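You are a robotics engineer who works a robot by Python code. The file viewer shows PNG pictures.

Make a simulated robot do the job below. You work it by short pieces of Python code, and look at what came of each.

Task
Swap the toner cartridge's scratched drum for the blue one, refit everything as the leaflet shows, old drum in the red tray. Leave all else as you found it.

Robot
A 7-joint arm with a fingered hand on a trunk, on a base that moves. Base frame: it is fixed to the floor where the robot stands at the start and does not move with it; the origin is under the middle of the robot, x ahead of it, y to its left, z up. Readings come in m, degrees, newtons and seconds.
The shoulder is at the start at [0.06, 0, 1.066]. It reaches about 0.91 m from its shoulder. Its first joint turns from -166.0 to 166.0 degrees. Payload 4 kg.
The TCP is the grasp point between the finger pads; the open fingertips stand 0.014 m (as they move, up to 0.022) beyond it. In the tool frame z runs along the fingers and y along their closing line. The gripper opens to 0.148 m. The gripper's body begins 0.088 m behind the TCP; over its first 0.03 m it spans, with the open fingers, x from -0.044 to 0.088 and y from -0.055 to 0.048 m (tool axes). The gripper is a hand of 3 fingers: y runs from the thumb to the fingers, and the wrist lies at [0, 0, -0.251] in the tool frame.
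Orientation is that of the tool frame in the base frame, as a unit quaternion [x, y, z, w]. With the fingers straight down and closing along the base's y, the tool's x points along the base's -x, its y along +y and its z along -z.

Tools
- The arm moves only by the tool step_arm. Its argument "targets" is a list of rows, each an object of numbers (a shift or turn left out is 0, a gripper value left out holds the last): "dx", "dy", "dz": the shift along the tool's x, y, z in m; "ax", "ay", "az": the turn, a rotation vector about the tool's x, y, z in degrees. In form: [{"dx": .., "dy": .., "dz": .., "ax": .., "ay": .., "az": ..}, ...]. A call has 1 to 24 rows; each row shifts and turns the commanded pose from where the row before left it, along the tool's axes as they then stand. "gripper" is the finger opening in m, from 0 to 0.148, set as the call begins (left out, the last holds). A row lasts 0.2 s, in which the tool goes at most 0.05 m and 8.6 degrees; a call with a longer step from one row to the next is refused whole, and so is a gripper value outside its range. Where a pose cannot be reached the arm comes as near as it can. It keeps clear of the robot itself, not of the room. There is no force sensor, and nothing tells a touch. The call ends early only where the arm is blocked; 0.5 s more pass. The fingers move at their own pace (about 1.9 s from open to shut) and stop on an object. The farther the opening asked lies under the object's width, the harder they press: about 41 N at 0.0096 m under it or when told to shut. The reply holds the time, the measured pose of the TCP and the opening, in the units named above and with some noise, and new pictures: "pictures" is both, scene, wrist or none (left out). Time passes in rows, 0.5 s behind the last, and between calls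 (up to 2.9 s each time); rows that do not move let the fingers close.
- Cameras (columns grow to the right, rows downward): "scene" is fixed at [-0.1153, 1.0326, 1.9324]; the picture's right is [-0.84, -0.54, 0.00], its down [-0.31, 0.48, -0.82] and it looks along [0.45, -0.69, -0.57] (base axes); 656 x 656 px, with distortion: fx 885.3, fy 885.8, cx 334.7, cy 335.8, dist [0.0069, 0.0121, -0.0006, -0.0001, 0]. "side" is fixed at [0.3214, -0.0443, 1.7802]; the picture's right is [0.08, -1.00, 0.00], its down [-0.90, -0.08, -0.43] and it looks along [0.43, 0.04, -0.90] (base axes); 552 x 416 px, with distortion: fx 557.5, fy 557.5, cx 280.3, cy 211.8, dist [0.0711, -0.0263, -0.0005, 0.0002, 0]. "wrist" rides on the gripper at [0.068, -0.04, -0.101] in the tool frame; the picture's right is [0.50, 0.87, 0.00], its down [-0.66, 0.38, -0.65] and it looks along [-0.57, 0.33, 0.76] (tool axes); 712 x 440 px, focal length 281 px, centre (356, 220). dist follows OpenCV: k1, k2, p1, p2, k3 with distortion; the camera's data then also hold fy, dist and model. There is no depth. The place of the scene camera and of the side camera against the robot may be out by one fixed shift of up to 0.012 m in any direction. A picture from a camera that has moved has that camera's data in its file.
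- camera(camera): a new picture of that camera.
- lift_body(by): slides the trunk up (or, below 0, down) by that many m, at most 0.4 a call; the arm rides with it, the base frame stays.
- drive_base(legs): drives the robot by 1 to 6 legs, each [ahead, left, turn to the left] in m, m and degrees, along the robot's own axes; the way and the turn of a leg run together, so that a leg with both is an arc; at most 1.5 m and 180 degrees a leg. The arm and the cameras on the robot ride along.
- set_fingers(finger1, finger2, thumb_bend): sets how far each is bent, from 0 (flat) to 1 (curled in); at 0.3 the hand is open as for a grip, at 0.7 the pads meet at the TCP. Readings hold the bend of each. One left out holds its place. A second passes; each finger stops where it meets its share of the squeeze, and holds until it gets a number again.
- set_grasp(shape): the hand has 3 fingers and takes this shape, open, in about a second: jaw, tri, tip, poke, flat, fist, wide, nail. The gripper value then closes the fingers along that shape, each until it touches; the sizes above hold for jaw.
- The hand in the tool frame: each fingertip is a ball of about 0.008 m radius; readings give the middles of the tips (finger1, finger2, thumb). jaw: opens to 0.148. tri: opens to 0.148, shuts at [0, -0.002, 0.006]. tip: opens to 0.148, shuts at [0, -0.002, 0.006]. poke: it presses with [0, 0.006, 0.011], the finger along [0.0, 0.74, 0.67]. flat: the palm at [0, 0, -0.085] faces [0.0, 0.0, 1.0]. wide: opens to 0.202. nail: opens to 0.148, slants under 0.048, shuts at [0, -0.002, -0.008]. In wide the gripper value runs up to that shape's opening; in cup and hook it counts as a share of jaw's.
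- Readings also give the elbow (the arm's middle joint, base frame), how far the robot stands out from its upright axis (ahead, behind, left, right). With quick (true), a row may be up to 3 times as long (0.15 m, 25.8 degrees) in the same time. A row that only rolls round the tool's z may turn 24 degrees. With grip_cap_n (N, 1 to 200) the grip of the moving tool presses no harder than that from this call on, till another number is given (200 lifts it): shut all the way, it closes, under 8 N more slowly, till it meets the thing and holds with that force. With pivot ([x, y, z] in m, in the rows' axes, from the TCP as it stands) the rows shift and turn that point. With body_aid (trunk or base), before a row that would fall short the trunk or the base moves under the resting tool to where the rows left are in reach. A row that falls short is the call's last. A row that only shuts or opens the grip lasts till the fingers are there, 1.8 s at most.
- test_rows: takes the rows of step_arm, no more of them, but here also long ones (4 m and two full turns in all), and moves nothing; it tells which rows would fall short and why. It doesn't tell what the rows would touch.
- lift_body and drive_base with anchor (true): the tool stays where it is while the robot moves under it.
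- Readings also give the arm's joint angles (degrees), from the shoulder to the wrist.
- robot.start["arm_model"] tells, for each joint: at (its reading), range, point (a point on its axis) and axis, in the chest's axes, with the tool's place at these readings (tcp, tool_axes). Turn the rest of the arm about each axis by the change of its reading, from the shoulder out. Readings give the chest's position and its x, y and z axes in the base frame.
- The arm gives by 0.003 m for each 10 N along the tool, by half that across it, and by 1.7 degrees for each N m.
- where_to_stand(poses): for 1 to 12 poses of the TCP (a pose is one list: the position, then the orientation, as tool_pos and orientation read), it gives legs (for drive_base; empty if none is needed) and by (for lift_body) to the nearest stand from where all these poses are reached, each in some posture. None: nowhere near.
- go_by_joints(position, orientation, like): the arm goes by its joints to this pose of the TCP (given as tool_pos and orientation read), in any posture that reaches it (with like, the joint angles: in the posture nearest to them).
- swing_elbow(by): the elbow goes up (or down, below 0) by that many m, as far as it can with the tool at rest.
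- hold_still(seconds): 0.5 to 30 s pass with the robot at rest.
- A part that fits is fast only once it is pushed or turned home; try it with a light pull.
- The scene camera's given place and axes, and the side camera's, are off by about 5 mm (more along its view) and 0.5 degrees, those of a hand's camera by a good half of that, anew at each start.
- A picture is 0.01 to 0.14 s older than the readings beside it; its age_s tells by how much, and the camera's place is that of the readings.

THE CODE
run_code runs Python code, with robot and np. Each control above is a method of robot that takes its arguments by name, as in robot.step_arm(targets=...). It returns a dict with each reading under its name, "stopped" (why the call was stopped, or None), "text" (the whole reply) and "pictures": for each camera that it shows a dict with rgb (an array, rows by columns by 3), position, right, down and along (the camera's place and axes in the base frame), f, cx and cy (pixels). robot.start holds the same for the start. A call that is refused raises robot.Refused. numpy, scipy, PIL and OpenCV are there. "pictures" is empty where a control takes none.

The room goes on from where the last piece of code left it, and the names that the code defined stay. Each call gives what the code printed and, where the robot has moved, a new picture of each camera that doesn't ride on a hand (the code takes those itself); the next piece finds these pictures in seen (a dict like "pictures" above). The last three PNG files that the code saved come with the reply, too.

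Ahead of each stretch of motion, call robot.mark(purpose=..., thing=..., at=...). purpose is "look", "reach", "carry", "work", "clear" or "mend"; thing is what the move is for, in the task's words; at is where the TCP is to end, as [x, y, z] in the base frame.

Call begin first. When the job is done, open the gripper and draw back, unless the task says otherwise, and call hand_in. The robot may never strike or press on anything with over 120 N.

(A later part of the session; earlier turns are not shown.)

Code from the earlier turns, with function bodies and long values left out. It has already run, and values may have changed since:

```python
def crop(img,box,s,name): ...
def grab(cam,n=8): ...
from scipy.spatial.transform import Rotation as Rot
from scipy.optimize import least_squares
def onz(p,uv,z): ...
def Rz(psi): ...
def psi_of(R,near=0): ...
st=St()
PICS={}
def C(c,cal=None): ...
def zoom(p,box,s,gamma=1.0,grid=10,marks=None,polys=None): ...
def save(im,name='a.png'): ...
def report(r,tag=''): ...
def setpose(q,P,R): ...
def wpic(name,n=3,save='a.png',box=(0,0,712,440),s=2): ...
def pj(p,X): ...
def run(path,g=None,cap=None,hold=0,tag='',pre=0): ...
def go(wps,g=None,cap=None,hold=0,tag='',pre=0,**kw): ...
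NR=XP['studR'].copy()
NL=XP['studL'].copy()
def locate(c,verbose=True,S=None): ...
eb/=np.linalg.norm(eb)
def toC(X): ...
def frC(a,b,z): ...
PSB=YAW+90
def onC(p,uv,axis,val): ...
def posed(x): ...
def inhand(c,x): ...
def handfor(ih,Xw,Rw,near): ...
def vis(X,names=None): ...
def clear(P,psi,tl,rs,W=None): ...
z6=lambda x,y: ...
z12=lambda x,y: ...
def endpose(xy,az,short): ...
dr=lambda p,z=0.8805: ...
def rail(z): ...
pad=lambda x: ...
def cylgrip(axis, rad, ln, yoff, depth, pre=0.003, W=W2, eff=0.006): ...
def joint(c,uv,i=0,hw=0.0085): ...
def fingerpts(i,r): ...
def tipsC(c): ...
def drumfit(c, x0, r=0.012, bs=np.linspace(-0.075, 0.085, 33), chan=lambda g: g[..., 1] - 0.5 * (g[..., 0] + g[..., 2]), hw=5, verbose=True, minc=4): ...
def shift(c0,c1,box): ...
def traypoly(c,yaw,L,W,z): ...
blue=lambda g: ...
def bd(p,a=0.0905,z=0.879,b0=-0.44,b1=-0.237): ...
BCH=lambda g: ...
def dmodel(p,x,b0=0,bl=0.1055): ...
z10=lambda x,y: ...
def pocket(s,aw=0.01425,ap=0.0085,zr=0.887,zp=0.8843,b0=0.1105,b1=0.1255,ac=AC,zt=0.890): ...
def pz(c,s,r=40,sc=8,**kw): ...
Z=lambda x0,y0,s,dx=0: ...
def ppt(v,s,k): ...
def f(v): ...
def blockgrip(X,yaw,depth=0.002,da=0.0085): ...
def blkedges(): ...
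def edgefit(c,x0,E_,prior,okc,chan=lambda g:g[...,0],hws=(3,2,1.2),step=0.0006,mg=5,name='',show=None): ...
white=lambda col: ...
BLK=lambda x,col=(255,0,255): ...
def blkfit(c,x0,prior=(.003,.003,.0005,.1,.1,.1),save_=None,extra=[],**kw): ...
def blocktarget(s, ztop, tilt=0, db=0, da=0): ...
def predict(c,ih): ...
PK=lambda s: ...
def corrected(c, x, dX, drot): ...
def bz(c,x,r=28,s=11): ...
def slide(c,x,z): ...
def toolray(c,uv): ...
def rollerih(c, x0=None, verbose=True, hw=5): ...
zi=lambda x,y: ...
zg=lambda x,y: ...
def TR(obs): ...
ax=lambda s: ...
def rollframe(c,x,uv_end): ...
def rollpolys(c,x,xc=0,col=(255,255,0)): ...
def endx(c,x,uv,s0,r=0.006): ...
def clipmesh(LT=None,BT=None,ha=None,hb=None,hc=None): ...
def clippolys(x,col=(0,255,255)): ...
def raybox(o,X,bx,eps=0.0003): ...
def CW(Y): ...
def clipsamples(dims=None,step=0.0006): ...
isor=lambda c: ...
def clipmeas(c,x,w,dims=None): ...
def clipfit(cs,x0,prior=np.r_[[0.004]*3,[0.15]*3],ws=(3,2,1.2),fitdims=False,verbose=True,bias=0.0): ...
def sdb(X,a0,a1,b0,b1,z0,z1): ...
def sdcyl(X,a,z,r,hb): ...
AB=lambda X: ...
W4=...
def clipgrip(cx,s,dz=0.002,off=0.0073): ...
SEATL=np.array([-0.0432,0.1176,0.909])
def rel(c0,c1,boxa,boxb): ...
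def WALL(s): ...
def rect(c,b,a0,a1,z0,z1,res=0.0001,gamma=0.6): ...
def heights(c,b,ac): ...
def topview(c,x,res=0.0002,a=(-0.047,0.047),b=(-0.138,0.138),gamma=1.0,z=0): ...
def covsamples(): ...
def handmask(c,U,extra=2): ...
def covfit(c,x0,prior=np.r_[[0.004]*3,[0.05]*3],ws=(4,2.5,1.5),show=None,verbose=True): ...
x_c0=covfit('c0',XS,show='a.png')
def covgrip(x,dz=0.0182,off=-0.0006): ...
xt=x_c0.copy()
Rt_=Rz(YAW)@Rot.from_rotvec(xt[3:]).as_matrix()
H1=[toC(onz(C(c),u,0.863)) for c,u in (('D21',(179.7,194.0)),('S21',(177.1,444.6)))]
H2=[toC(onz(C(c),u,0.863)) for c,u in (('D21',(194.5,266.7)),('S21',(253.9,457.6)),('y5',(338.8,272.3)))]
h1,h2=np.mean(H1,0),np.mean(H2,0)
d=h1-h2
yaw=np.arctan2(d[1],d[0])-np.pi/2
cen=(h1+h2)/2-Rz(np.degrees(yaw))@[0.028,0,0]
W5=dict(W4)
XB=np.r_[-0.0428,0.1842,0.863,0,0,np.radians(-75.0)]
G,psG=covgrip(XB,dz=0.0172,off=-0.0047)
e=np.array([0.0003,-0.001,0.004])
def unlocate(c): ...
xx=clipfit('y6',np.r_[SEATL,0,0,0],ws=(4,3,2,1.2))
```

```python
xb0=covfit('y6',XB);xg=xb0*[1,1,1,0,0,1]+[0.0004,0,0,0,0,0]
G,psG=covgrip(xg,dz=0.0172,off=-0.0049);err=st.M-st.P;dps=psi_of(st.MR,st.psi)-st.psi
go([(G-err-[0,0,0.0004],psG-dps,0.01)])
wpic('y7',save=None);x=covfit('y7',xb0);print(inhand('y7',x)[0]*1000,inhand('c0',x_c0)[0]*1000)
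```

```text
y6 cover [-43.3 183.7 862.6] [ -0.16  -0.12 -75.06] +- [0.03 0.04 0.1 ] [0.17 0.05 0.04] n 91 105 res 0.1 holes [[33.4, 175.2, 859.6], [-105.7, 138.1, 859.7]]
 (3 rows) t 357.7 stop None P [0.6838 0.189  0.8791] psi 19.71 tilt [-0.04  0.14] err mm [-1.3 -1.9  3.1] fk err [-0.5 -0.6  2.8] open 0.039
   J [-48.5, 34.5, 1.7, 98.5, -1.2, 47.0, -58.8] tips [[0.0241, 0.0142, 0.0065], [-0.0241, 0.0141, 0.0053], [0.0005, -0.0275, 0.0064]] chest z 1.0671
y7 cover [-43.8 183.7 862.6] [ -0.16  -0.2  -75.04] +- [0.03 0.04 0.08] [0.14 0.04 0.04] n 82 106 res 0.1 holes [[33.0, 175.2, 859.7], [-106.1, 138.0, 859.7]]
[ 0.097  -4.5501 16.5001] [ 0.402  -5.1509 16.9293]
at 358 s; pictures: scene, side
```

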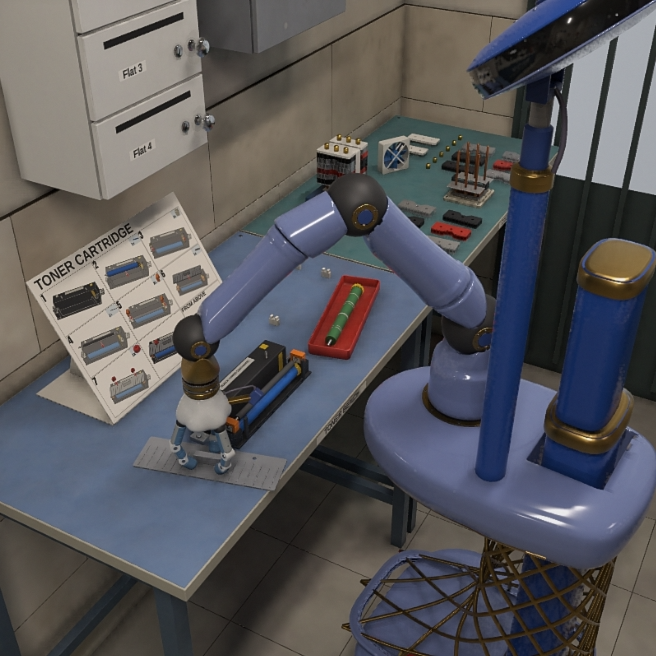

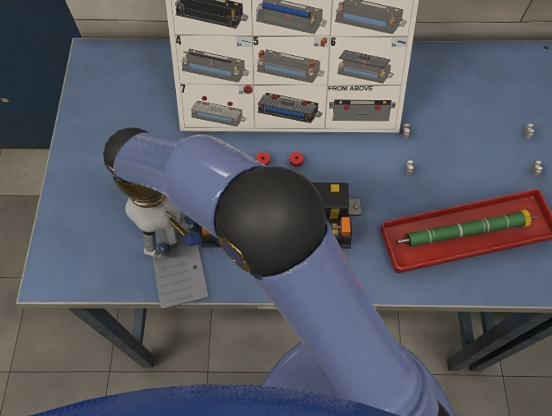

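```python
r=robot.step_arm(targets=[dict(dx=0.0)]*4,gripper=0.0,grip_cap_n=15);st.g=0;report(r,'grip')
wpic('y8',save=None);x=covfit('y8',x,ws=(6,4,2.5,1.5));ih=inhand('y8',x);print(ih[0]*1000)
robot.mark(purpose='carry',thing='cover',at=list(map(float,frC(-0.033,0,0.9325))))
go([(st.P+[0,0,0.018]+eb*0.002,st.psi,0.007)],hold=2)
wpic('y9',save=None);x=covfit('y9',predict('y9',ih),ws=(8,6,4,2.5,1.5));ih2=inhand('y9',x);print((ih2[0]-ih[0])*1000,np.degrees(Rot.from_matrix(ih2[1]@ih[1].T).as_rotvec()));ih=ih2
save(np.hstack([zoom(C('y9'),(256,110,476,310),3.2,0.8,20),zoom(C('c2'),(256,110,476,310),3.2,0.8,20)]))
```

```text
grip t 359.6 stop None P [0.684  0.1889 0.8793] psi 19.71 tilt [-0.05  0.15] err mm [-1.2 -2.   3.3] fk err [ 0.1 -1.1  3.1] open 0.0149
   J [-48.4, 34.5, 1.7, 98.5, -1.2, 47.0, -58.8] tips [[0.0042, 0.0057, 0.0043], [-0.0093, 0.0076, 0.0039], [0.0001, -0.0187, 0.0065]] chest z 1.067
y8 cover [-43.5 181.8 863.7] [ -0.49  -1.22 -75.17] +- [0.03 0.04 0.12] [0.22 0.05 0.05] n 79 101 res 0.2 holes [[33.3, 173.1, 861.7], [-105.9, 136.2, 860.8]]
[ 0.2989 -6.3258 15.6264]
 (6 rows) t 361.0 stop None P [0.6848 0.1921 0.8974] psi 19.22 tilt [-0.03  0.16] err mm [-0.2 -0.8  3.4] fk err [ 0.6 -0.7  3.6] open 0.0147
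   J [-48.5, 33.0, 1.8, 97.3, -1.2, 49.7, -58.3] tips [[0.004, 0.0054, 0.0051], [-0.0081, 0.0054, 0.0029], [0.0001, -0.0187, 0.0065]] chest z 1.0671
y9 cover [-42.2 184.9 882.2] [  1.3    1.   -77.61] +- [0.03 0.04 0.11] [0.23 0.05 0.04] n 81 102 res 0.2 holes [[34.2, 173.1, 878.9], [-106.5, 142.2, 878.0]]
[-0.1807 -0.06   -0.3677] [-2.6498 -0.0736  1.9561]
at 361 s; pictures: scene, side, a.png
```

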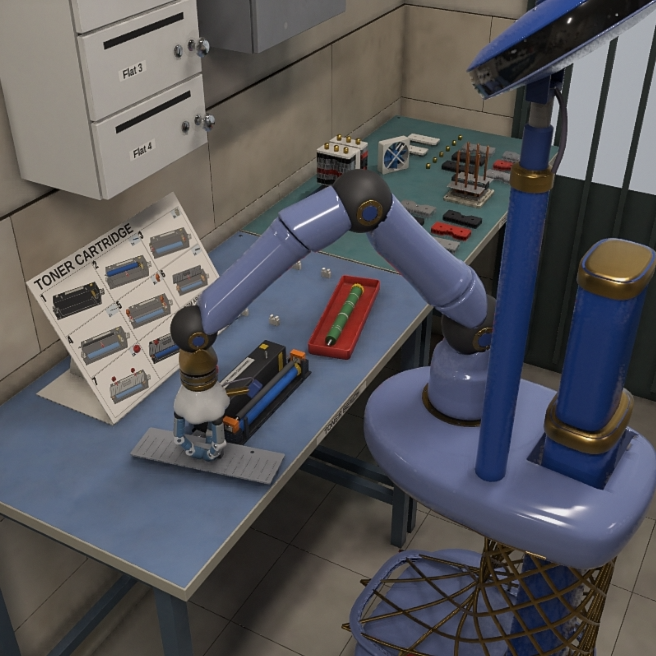

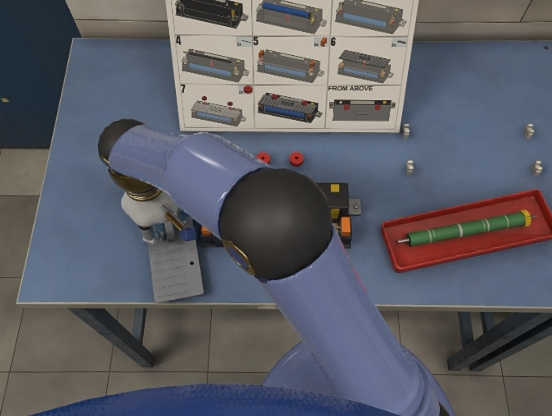

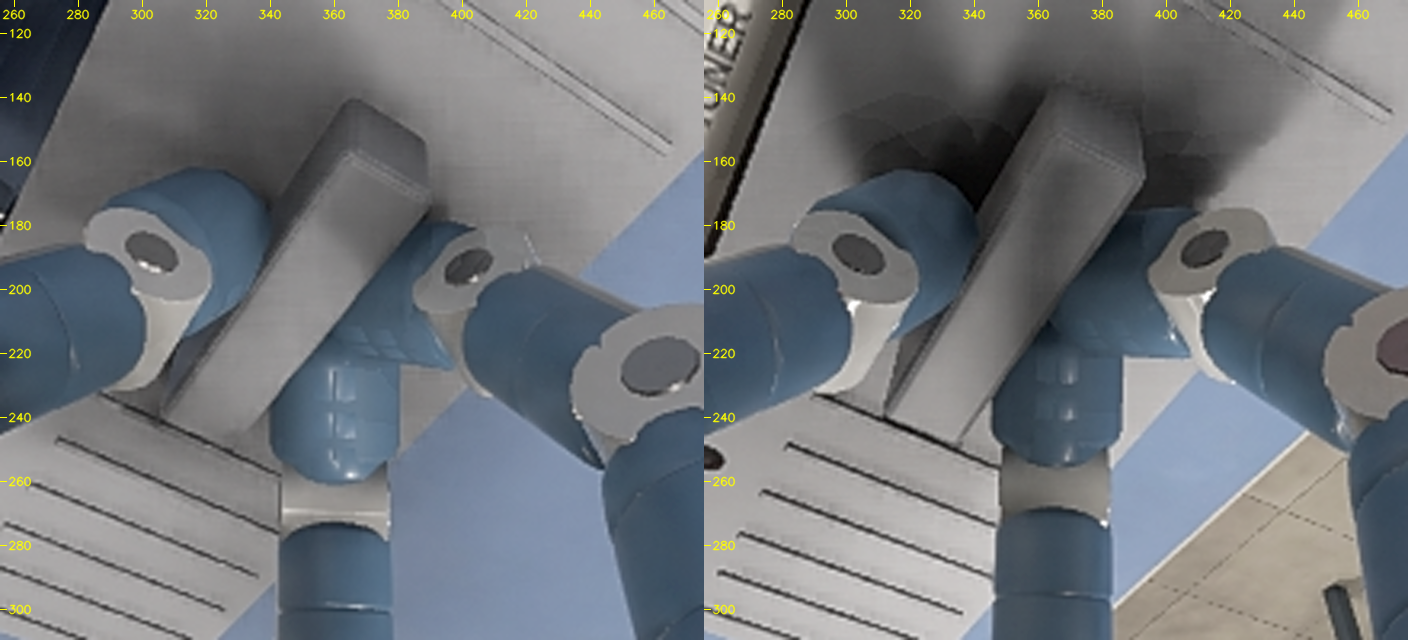

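```python
def smooth(P1,psi1,tl1,n,**kw):
    A=np.r_[st.P,st.psi,st.tl];B=np.r_[P1,psi1,tl1];t=np.arange(1,n+1)/n;s=0.5-0.5*np.cos(np.pi*t)
    return run([A+(B-A)*u for u in s],**kw)
smooth(st.P+[0,0,0.058],st.psi,st.tl,7)
wpic('y10',save=None);x=covfit('y10',predict('y10',ih),ws=(6,4,2.5,1.5));ih2=inhand('y10',x);print((ih2[0]-ih[0])*1000,np.degrees(Rot.from_matrix(ih2[1]@ih[1].T).as_rotvec()));ih=ih2
```

```text
(7 rows) t 362.9 stop None P [0.6856 0.1919 0.9562] psi 19.23 tilt [-0.    0.18] err mm [ 0.6 -1.   4.2] fk err [1.  0.2 4.1] open 0.0147
   J [-48.1, 28.2, 2.4, 93.7, -1.3, 58.1, -58.2] tips [[0.004, 0.0054, 0.0051], [-0.0082, 0.0053, 0.0027], [0.0001, -0.0187, 0.0065]] chest z 1.0671
y10 cover [-41.3 184.1 940.8] [  1.44   0.57 -77.15] +- [0.03 0.05 0.11] [0.23 0.05 0.05] n 81 102 res 0.2 holes [[35.2, 172.9, 938.1], [-105.2, 140.9, 936.3]]
[ 0.0219 -0.5091  0.1183] [ 0.2548 -0.313  -0.4538]
at 363 s; pictures: scene, side
```

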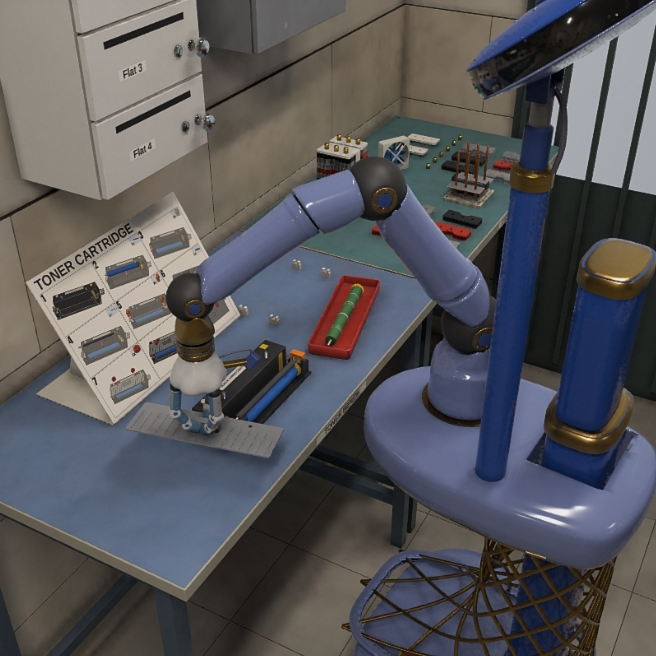

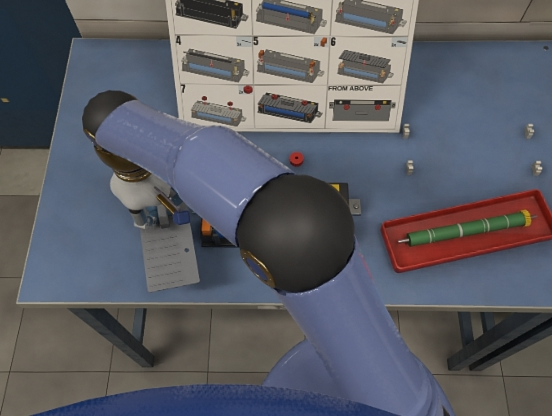

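```python
Pq,psq,tlq=handfor(ih,frC(*(xt[:3]+[0,0,0.0225])),Rt_,PSB);print(toC(Pq),psq,tlq)
e=np.array([0.0,-0.0008,0.0035])
smooth(Pq-e,psq,tlq,20)
wpic('y11');locate('y11');x=covfit('y11',predict('y11',ih),ws=(6,4,2.5,1.5));ih2=inhand('y11',x);print((ih2[0]-ih[0])*1000,np.degrees(Rot.from_matrix(ih2[1]@ih[1].T).as_rotvec()));ih=ih2
s=grab('scene',8);save(zoom(s,(180,320,330,460),7,0.7,10),'b.png')
d=grab('side',8);save(zoom(d,(180,160,380,260),7,0.7,10),'c.png')
```

```text
[-0.0349 -0.0009  0.9532] 96.45131702282976 [-0.5652 -1.5813]
 (20 rows) t 367.2 stop None P [0.7094 0.0017 0.9526] psi 96.47 tilt [ 1.36 -0.7 ] err mm [ 0.6 -0.6  2.9] fk err [ 1.1 -0.8  3.3] open 0.0148
   J [-17.4, 12.9, 13.0, 118.3, -5.7, 48.5, -152.3] tips [[0.0026, 0.0044, 0.004], [-0.009, 0.0037, 0.0031], [0.0001, -0.0187, 0.0065]] chest z 1.0671
  located y11 [0.71   0.0017 0.9531] [ 0.6 -0.1  0.5] n 65 med res 0.11 cmd err [ 1.2 -0.6  3.4]
y11 cover [-26.   -0.6 938.1] [-1.02 -1.19 -1.9 ] +- [0.04 0.03 0.13] [0.05 0.25 0.05] n 81 101 res 0.2 holes [[4.4, 70.3, 934.5], [-0.4, -73.6, 937.0]]
[-0.279  -0.3763 -0.2405] [0.913  0.9229 1.8407]
at 367 s; pictures: scene, side, a.png, b.png, c.png
```

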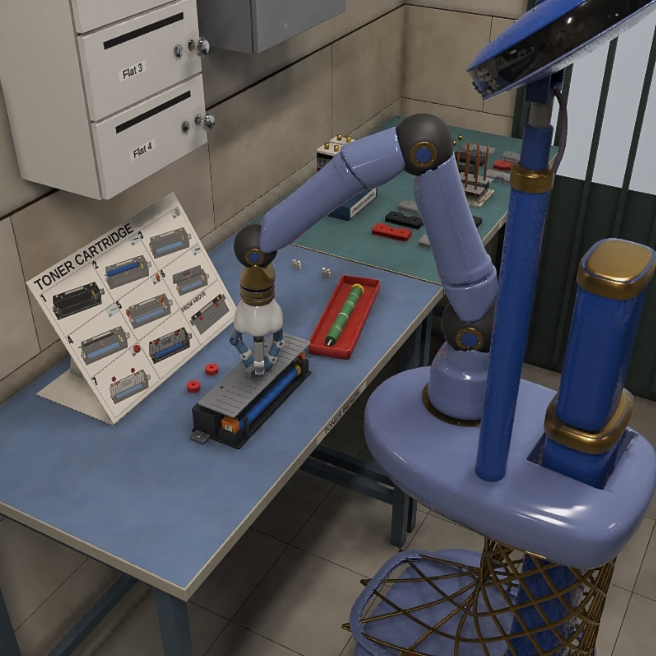

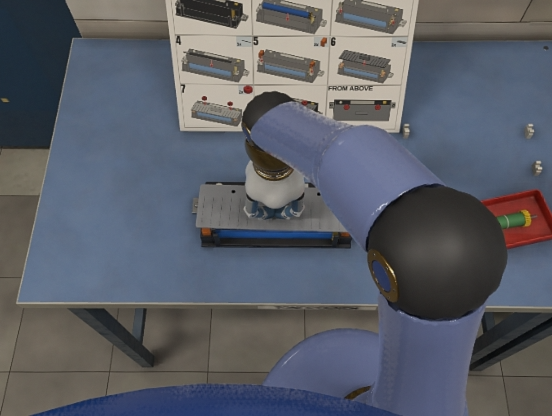

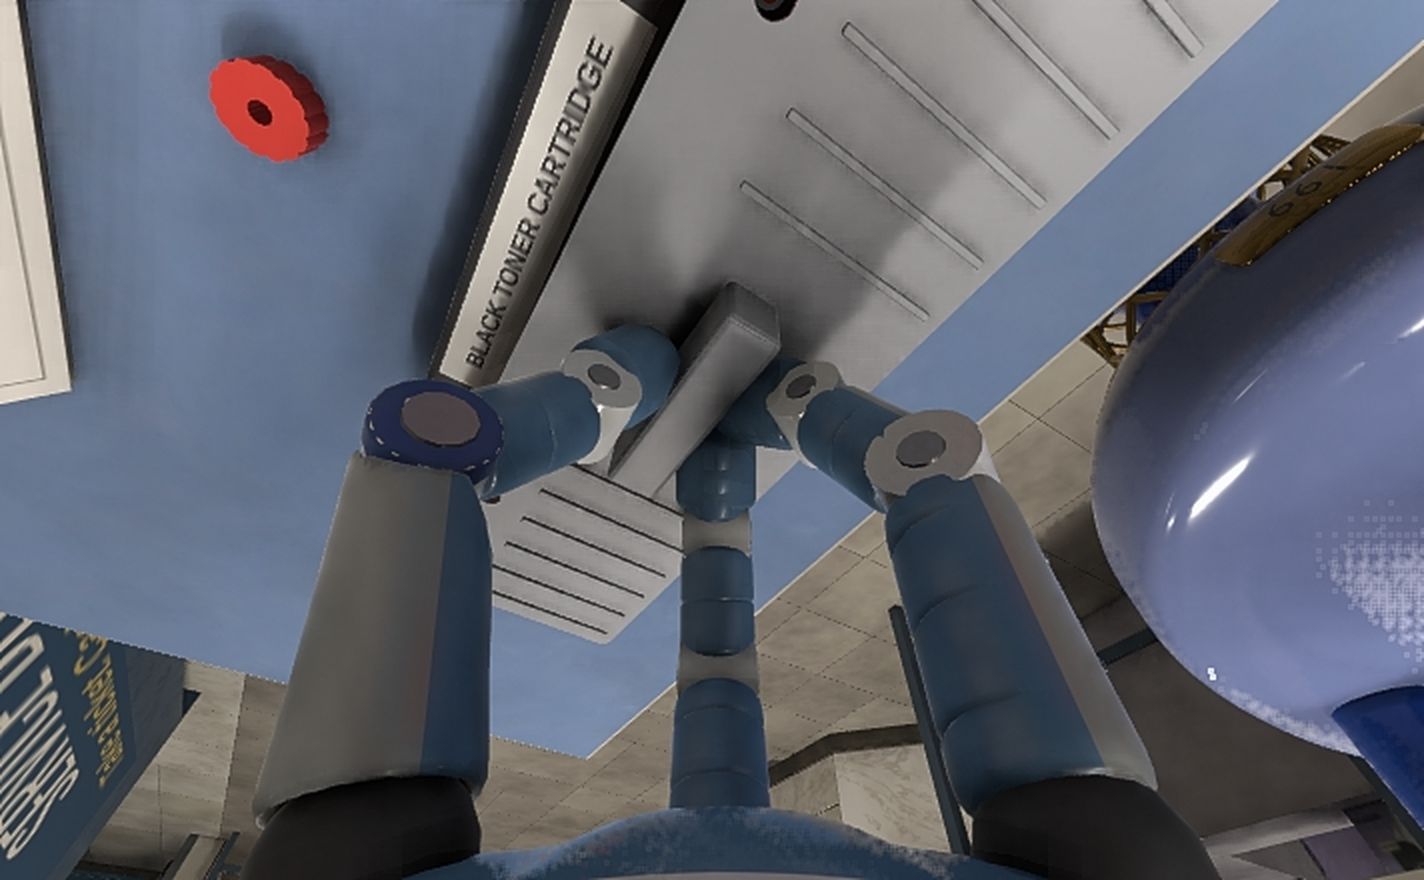

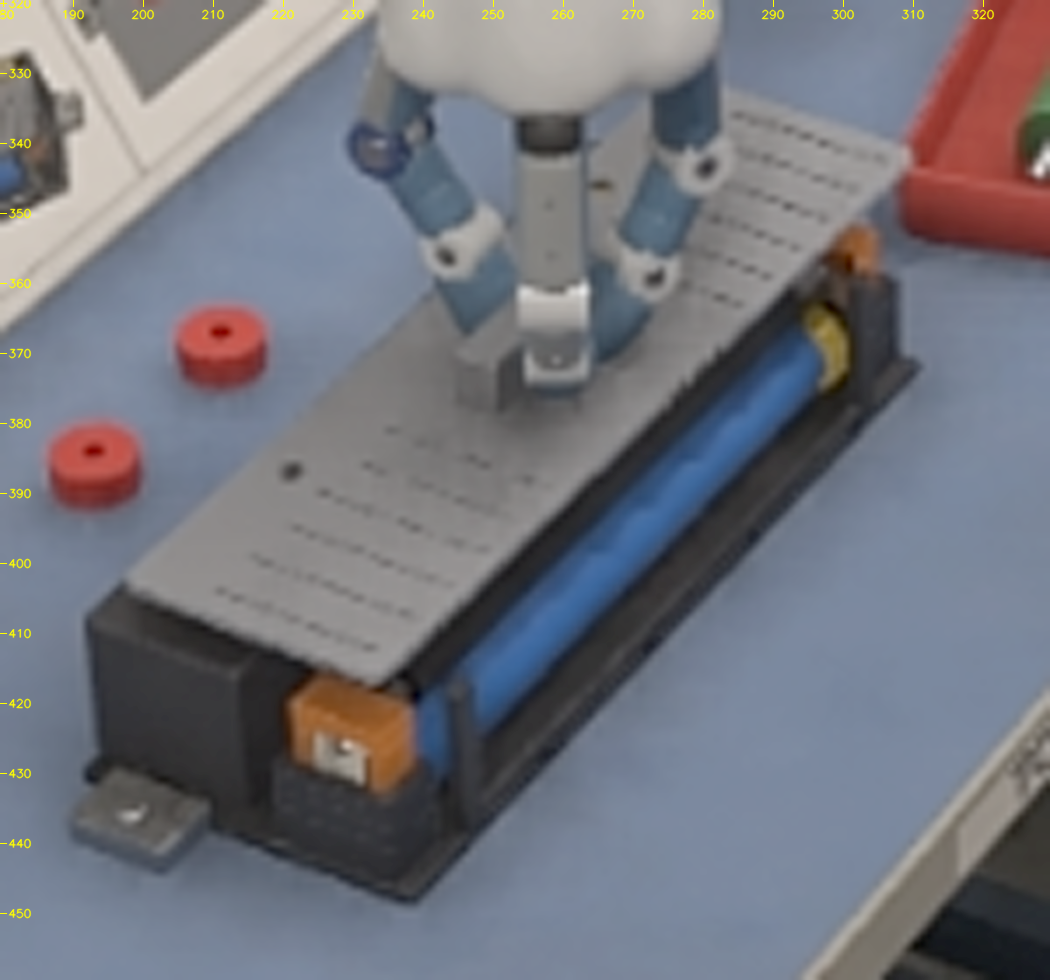

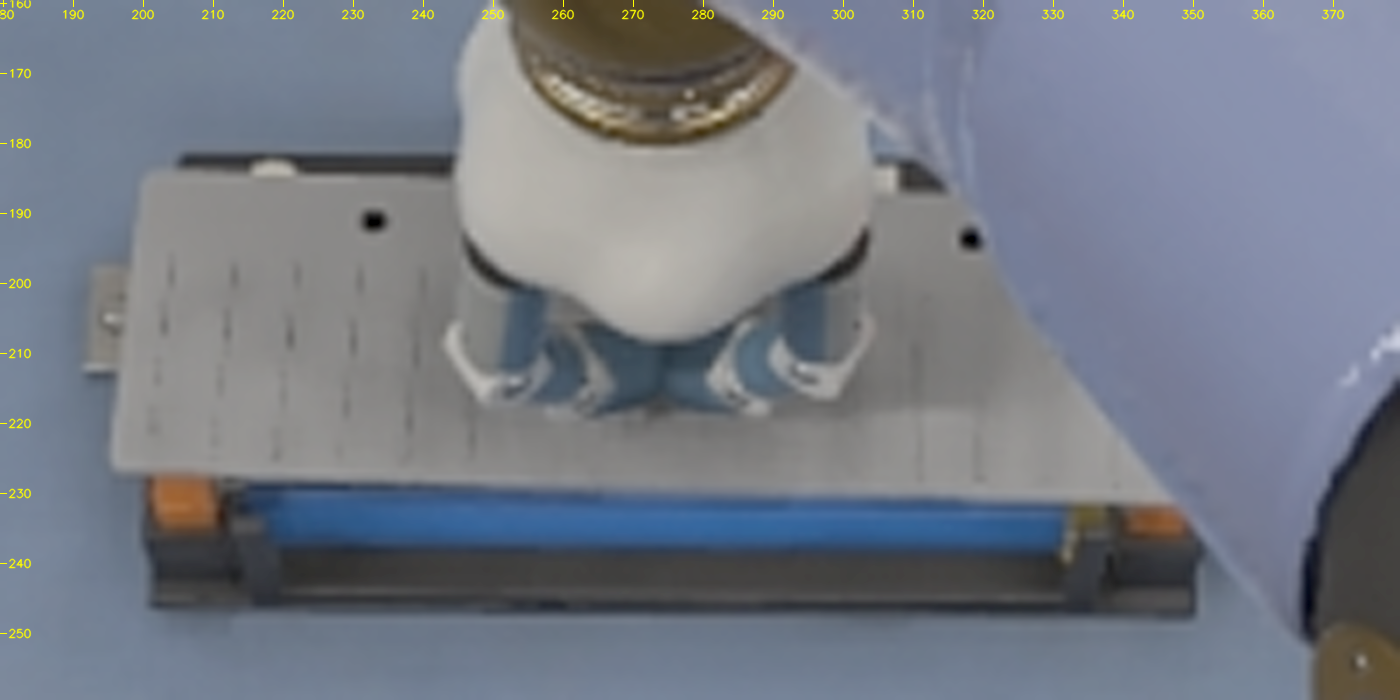

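```python
for a in ('S3','S4'):
    print(a)
    for nm,box in (('Rclip',(286,345,308,361)),('Lclip',(218,412,242,430)),('ref hopper corner',(186,394,214,420)),('ref tray',(304,335,325,360)),('ref lug',(186,425,212,446))):
        try: print('  ',nm,shift(a,'S21',box).round(2))
        except Exception as ex: print('  ',nm,'fail')
for a in ('D3','D4'):
    print(a)
    for nm,box in (('Lclip',(197,212,215,240)),('ref',(188,178,228,212))):
        try: print('  ',nm,shift(a,'D21',box).round(2))
        except Exception as ex: print('  ',nm,'fail')
save(np.vstack([np.hstack([zoom(PICS[c],(210,335,315,445),4.5,0.7,20) for c in ('S3','S4','S21')])]),'a.png')
```

```text
S3
   Rclip [ 0.12 -0.01]
   Lclip [-0.03 -0.11]
   ref hopper corner [0.04 0.12]
   ref tray [0.11 0.05]
   ref lug [ 0.35 -0.28]
S4
   Rclip [0.09 0.11]
   Lclip [ 0.38 -0.01]
   ref hopper corner [-0.21  0.84]
   ref tray [0.01 0.  ]
   ref lug [-0.03 -0.18]
D3
   Lclip [-0.   -0.01]
   ref [-0.01 -0.05]
D4
   Lclip [-0.13  0.25]
   ref [ 3.75 -7.  ]
at 367 s; pictures: a.png
```

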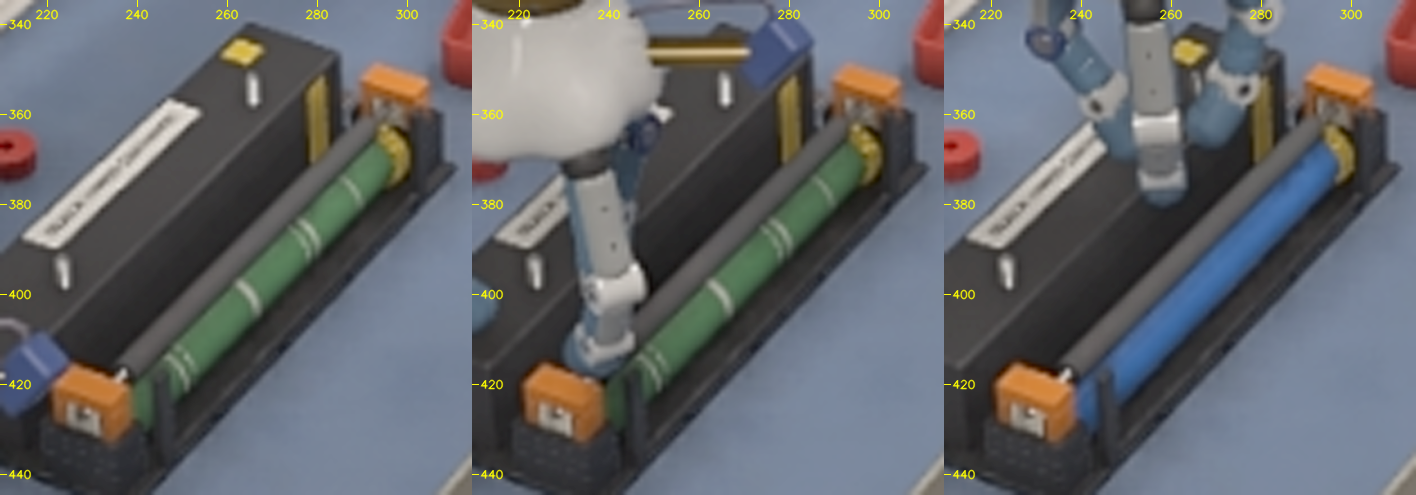

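```python
import inspect
print(st.P,st.psi,st.tl)
x=covfit('y11',x,show='a.png')
dX=xt[:3]-x[:3]; 
drot=np.degrees((Rot.from_rotvec(xt[3:])*Rot.from_rotvec(x[3:]).inv()).as_rotvec())
print(dX*1000,drot)
print([(toC(posed(xt)(0.028,s*0.072,-0.003))*1000).round(1).tolist() for s in (1,-1)], toC(NL)*1000 if len(NL)==3 else NL, toC(NR)*1000 if len(NR)==3 else NR)
crop(PICS['y11']['rgb'],(0,0,712,440),2,'b.png')
```

```text
[0.7088 0.0023 0.9497] 96.45131702282976 [-0.5652 -1.5813]
y11 cover [-26.   -0.6 938.1] [-1.02 -1.2  -1.9 ] +- [0.04 0.03 0.13] [0.05 0.24 0.05] n 81 101 res 0.21 holes [[4.4, 70.3, 934.5], [-0.4, -73.6, 937.0]]
[ -1.5099  -0.302  -22.6135] [0.9808 0.7525 1.9707]
[[0.4, 71.1, 912.7], [0.6, -72.9, 912.8]] [ -0.1255  71.9346 925.4943] [  0.1255 -71.9346 925.5024]
at 367 s; pictures: a.png, b.png
```

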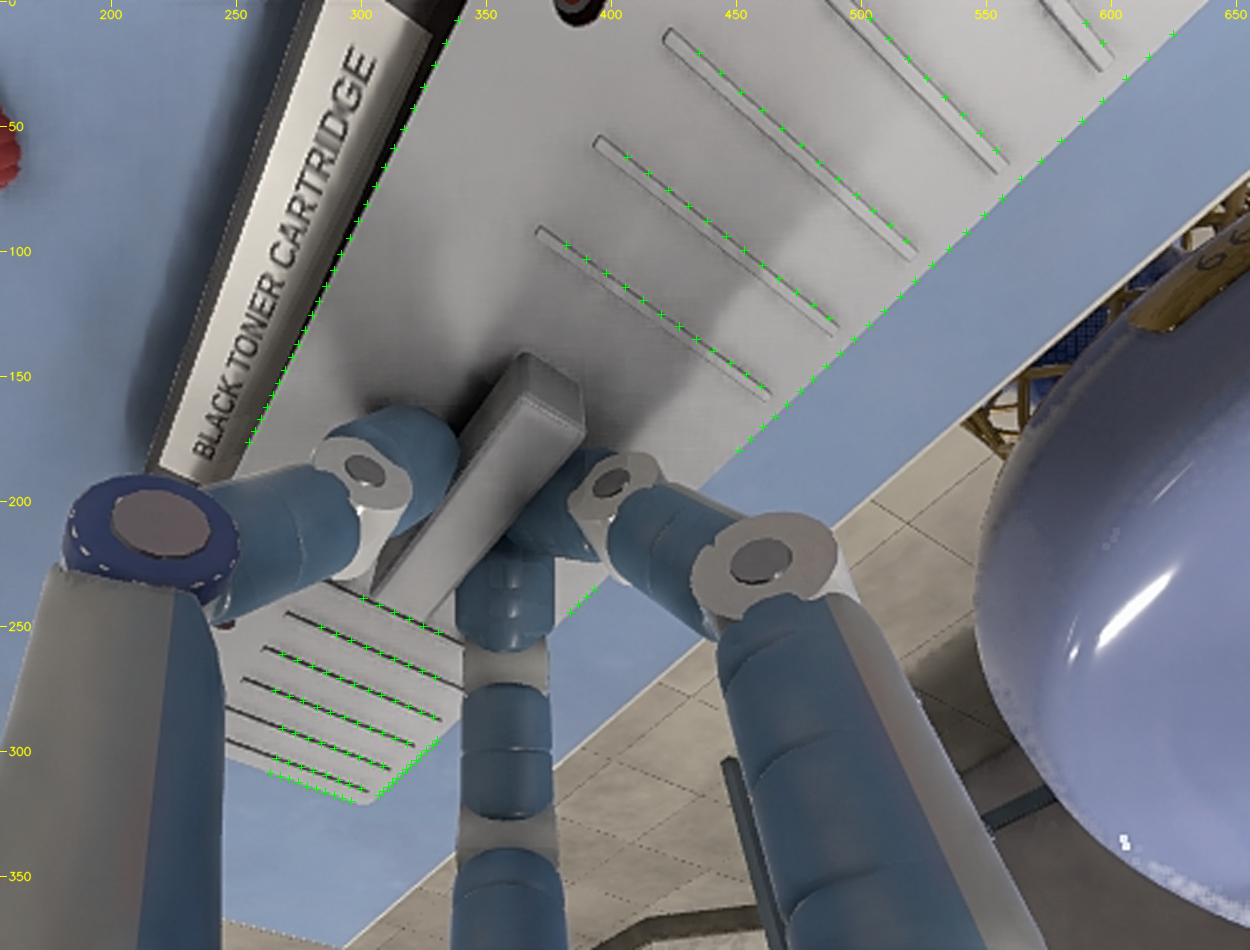

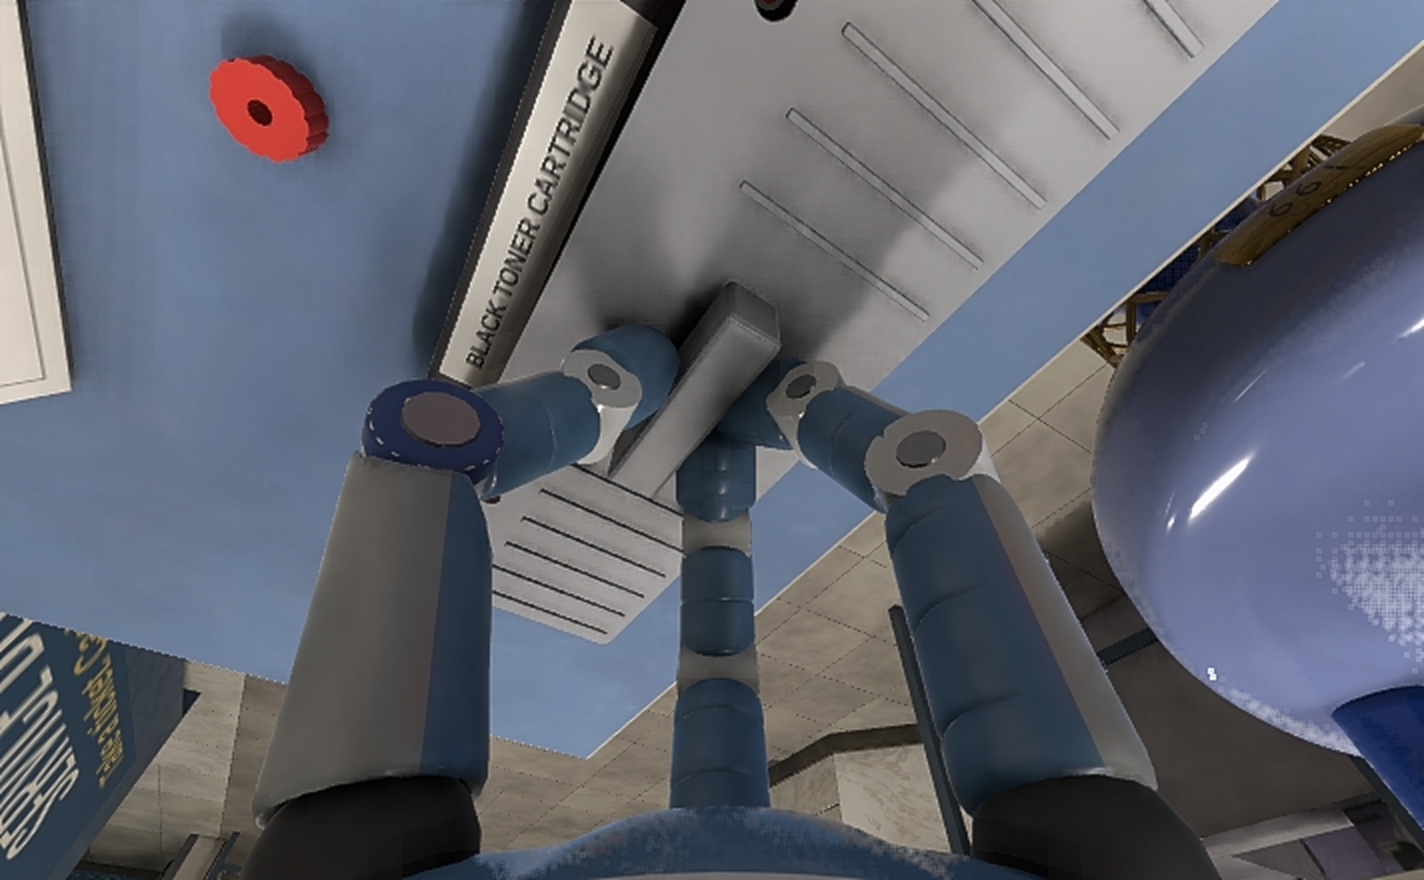

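```python
P,ps,tl=corrected('y11',x,[dX[0],dX[1]+0.0003,-0.0062],drot)
print(P,ps,tl)
robot.mark(purpose='carry',thing='cover',at=[float(P[0]),float(P[1]),0.9305])
smooth(P,ps,tl,5)
wpic('y12',save=None);locate('y12')
x=covfit('y12',predict('y12',ih),show='a.png');ih=inhand('y12',x);print(ih)
```

```text
[0.7076 0.0017 0.9436] 98.4132344197135 [ 0.393  -0.7563]
 (5 rows) t 368.6 stop None P [0.7092 0.0002 0.9462] psi 98.50 tilt [0.58 0.47] err mm [ 1.6 -1.5  2.6] fk err [ 1.  -1.7  3. ] open 0.0148
   J [-15.9, 13.4, 13.5, 119.0, -4.1, 47.4, -156.4] tips [[0.0026, 0.0044, 0.004], [-0.009, 0.0037, 0.0031], [0.0001, -0.0187, 0.0065]] chest z 1.0671
  located y12 [0.7086 0.0001 0.9481] [-0.6 -0.1  1.9] n 78 med res 0.11 cmd err [ 1.  -1.6  4.5]
y12 cover [-27.8  -1.5 933. ] [ 0.21 -0.46  0.18] +- [0.04 0.03 0.13] [0.05 0.24 0.04] n 81 101 res 0.2 holes [[0.0, 70.6, 930.5], [0.5, -73.4, 929.9]]
(array([-0.0001, -0.0073,  0.0152]), array([[ 0.065 , -0.9979, -0.0035],
       [-0.9979, -0.065 , -0.0029],
       [ 0.0027,  0.0037, -1.    ]]))
at 369 s; pictures: scene, side, a.png
```

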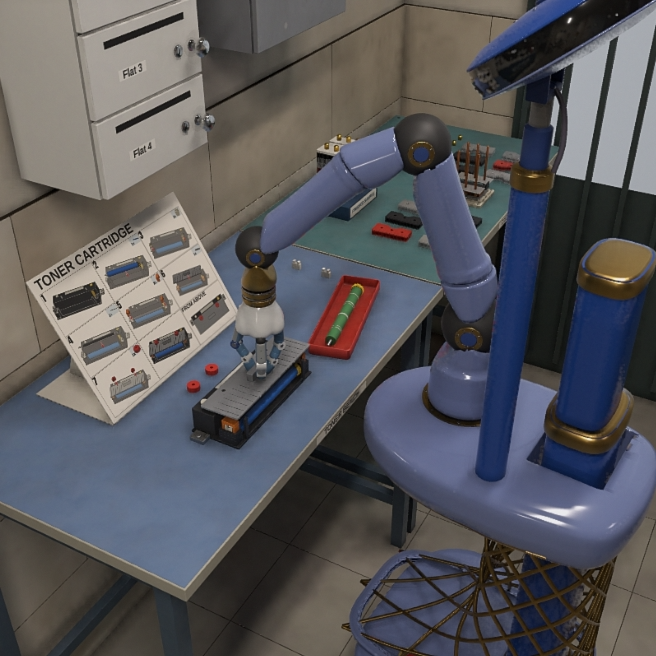

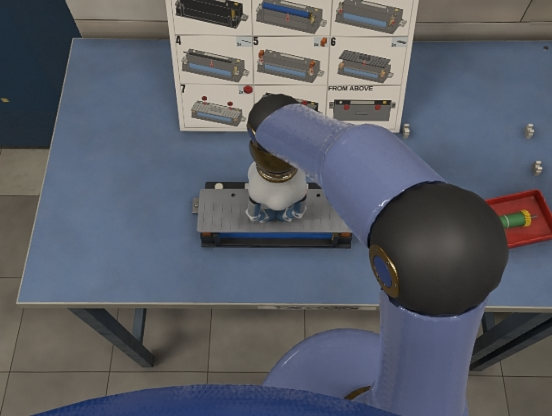

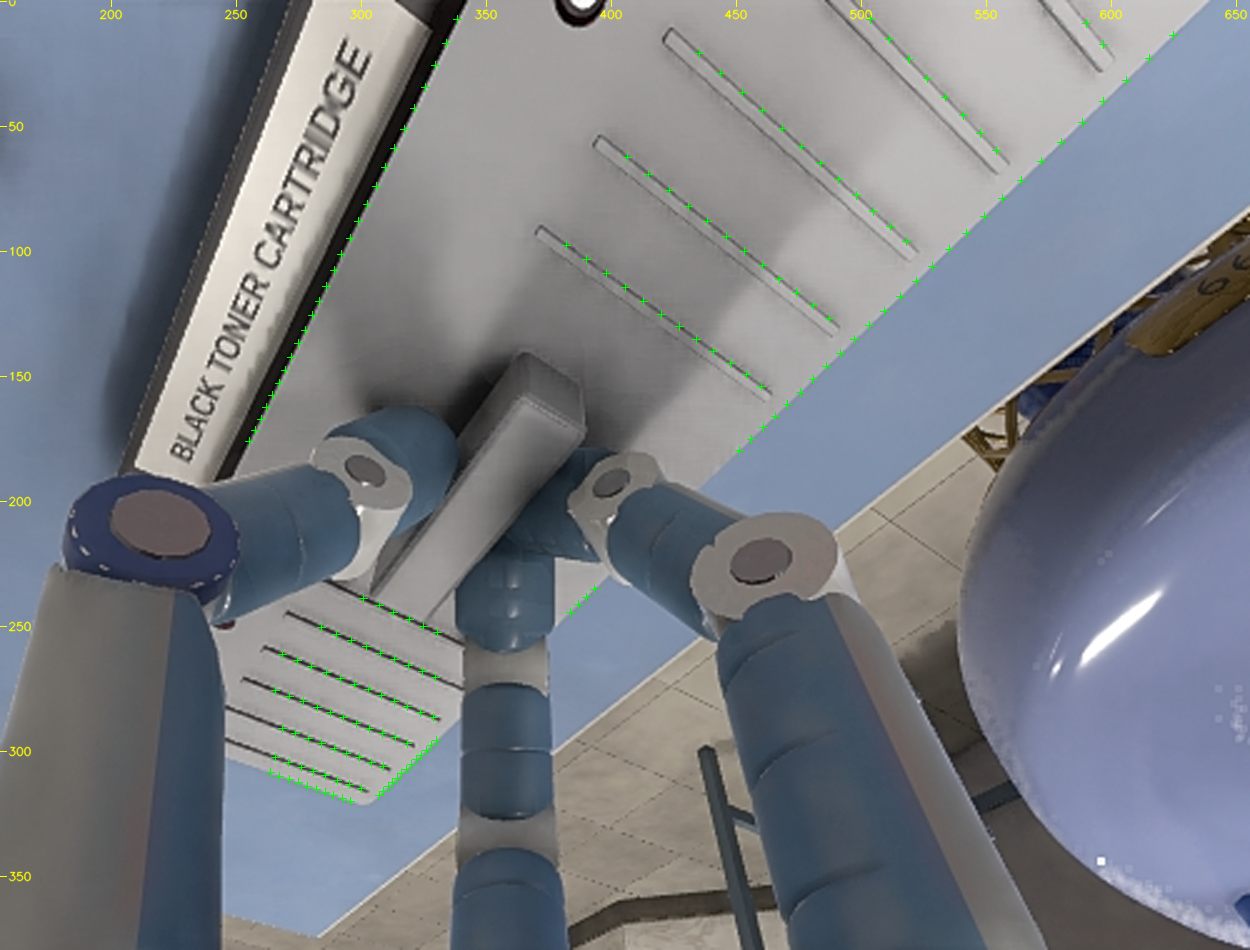

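```python
p=C('y12')
print(toC(p['position'])*1000, pj(p,np.array([NR,NL])))
hc=posed(x)(0.028,-0.072,0.0);print(pj(p,np.array([hc])))
crop(PICS['y12']['rgb'],(365,0,410,25),24,'a.png')
crop(PICS['y12']['rgb'],(225,235,265,265),20,'b.png')
```

```text
[  10.3171  -70.6645 1048.9602] [[388.3734  -4.4764]
 [246.7144 240.6501]]
[[392.1142  -8.989 ]]
at 369 s; pictures: a.png, b.png
```

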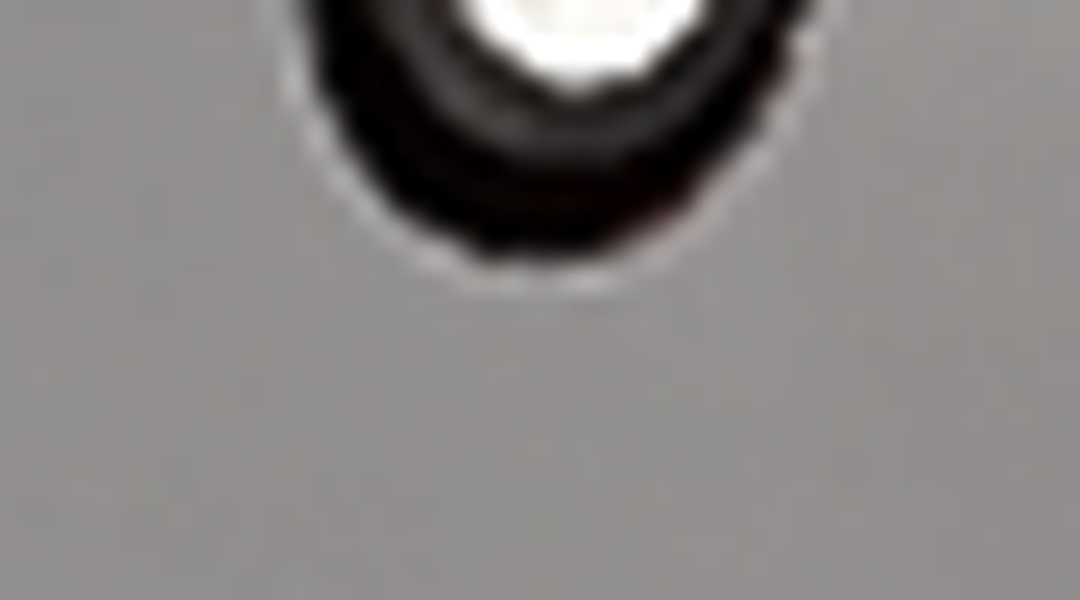

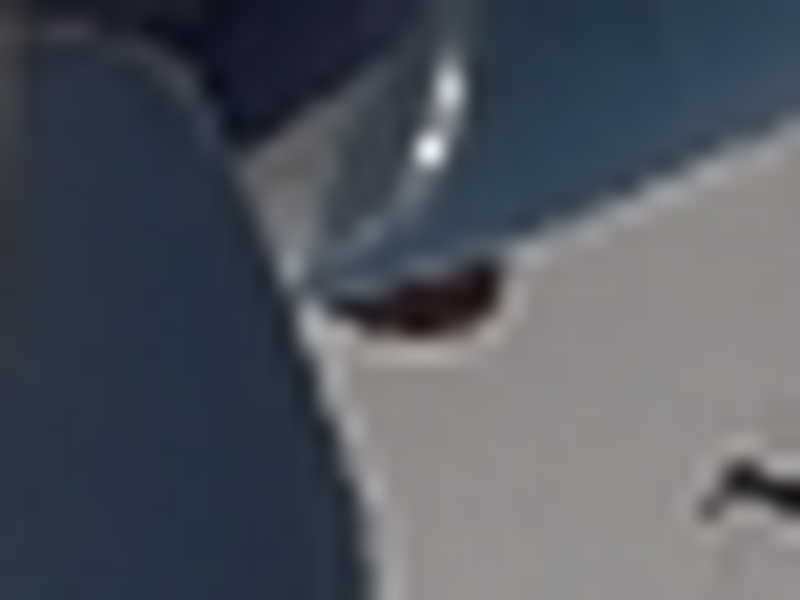

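```python
def cfit(U,z,r=None):
    X=np.array([onC(p,u,z) for u in U])[:,:2]*1000
    f=lambda q:np.linalg.norm(X-q[:2],axis=1)-(r or q[2])
    q=least_squares(f,np.r_[X.mean(0),3]).x;return q.round(2),np.abs(f(q)).max().round(2)
T=lambda L:[(365+a/24-0.5,b/24-0.5) for a,b in L]
try:
    print('hole',cfit(T([(298,5),(312,80),(370,170),(460,245),(545,262),(640,240),(720,175),(790,80),(812,5)]),0.9325))
    print('stud out',cfit(T([(372,5),(400,70),(470,135),(570,163),(660,135),(730,70),(765,5)]),0.924))
    print('stud top',cfit(T([(462,5),(505,60),(575,90),(650,66),(703,8)]),0.9255))
except Exception as e: print(e)
```

```text
onC() missing 1 required positional argument: 'val'
at 369 s; pictures: none, as the robot has not moved
```

```python
def cfit(U,z,r=None):
    X=np.array([onC(p,u,2,z) for u in U])[:,:2]*1000
    f=lambda q:np.linalg.norm(X-q[:2],axis=1)-(r or q[2])
    q=least_squares(f,np.r_[X.mean(0),3]).x;return q.round(2),np.abs(f(q)).max().round(2)
print('hole',cfit(T([(298,5),(312,80),(370,170),(460,245),(545,262),(640,240),(720,175),(790,80),(812,5)]),0.9325))
print('stud out',cfit(T([(372,5),(400,70),(470,135),(570,163),(660,135),(730,70),(765,5)]),0.924))
print('stud top',cfit(T([(462,5),(505,60),(575,90),(650,66),(703,8)]),0.9255))
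```

```text
hole (array([  0.68, -71.55,   3.6 ]), np.float64(0.05))
stud out (array([  0.07, -72.11,   3.16]), np.float64(0.03))
stud top (array([ -0.09, -72.04,   2.06]), np.float64(0.02))
at 369 s; pictures: none, as the robot has not moved
```

```python
P,ps,tl=corrected('y12',x,[-0.0004,-0.0004,-0.0085],[-0.2,0,-0.1])
A=np.r_[st.P,st.psi,st.tl];B=np.r_[P,ps,tl]
path=[]
for fxy,fz in [(0.7,0.1),(1,0.28),(1,0.5),(1,0.72),(1,0.9),(1,1)]:
    a=A+(B-A)*fxy;a[2]=A[2]+(B[2]-A[2])*fz;path.append(a)
run(path)
wpic('y13',save=None);locate('y13')
x=covfit('y13',predict('y13',ih),show='a.png');print(inhand('y13',x))
```

```text
(6 rows) t 370.1 stop None P [0.7083 0.0005 0.9386] psi 98.39 tilt [0.52 0.45] err mm [ 1.  -0.8  3.5] fk err [ 0.8 -0.1  3. ] open 0.0146
   J [-16.1, 14.3, 13.5, 119.6, -4.4, 45.9, -156.0] tips [[0.0026, 0.0044, 0.004], [-0.009, 0.0037, 0.0031], [0.0001, -0.0187, 0.0065]] chest z 1.0671
  located y13 [0.7082 0.0003 0.9387] [-0.1 -0.3  0.1] n 57 med res 0.1 cmd err [ 0.9 -1.1  3.6]
y13 cover [-28.3  -1.3 923.6] [ 0.37 -0.57 -0.05] +- [0.04 0.03 0.13] [0.05 0.23 0.04] n 84 101 res 0.2 holes [[-0.2, 70.7, 921.3], [-0.3, -73.3, 920.4]]
(array([-0.0002, -0.0073,  0.0152]), array([[ 0.0682, -0.9977, -0.0008],
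       [-0.9977, -0.0682,  0.0001],
       [-0.0002,  0.0007, -1.    ]]))
at 370 s; pictures: scene, side, a.png
```

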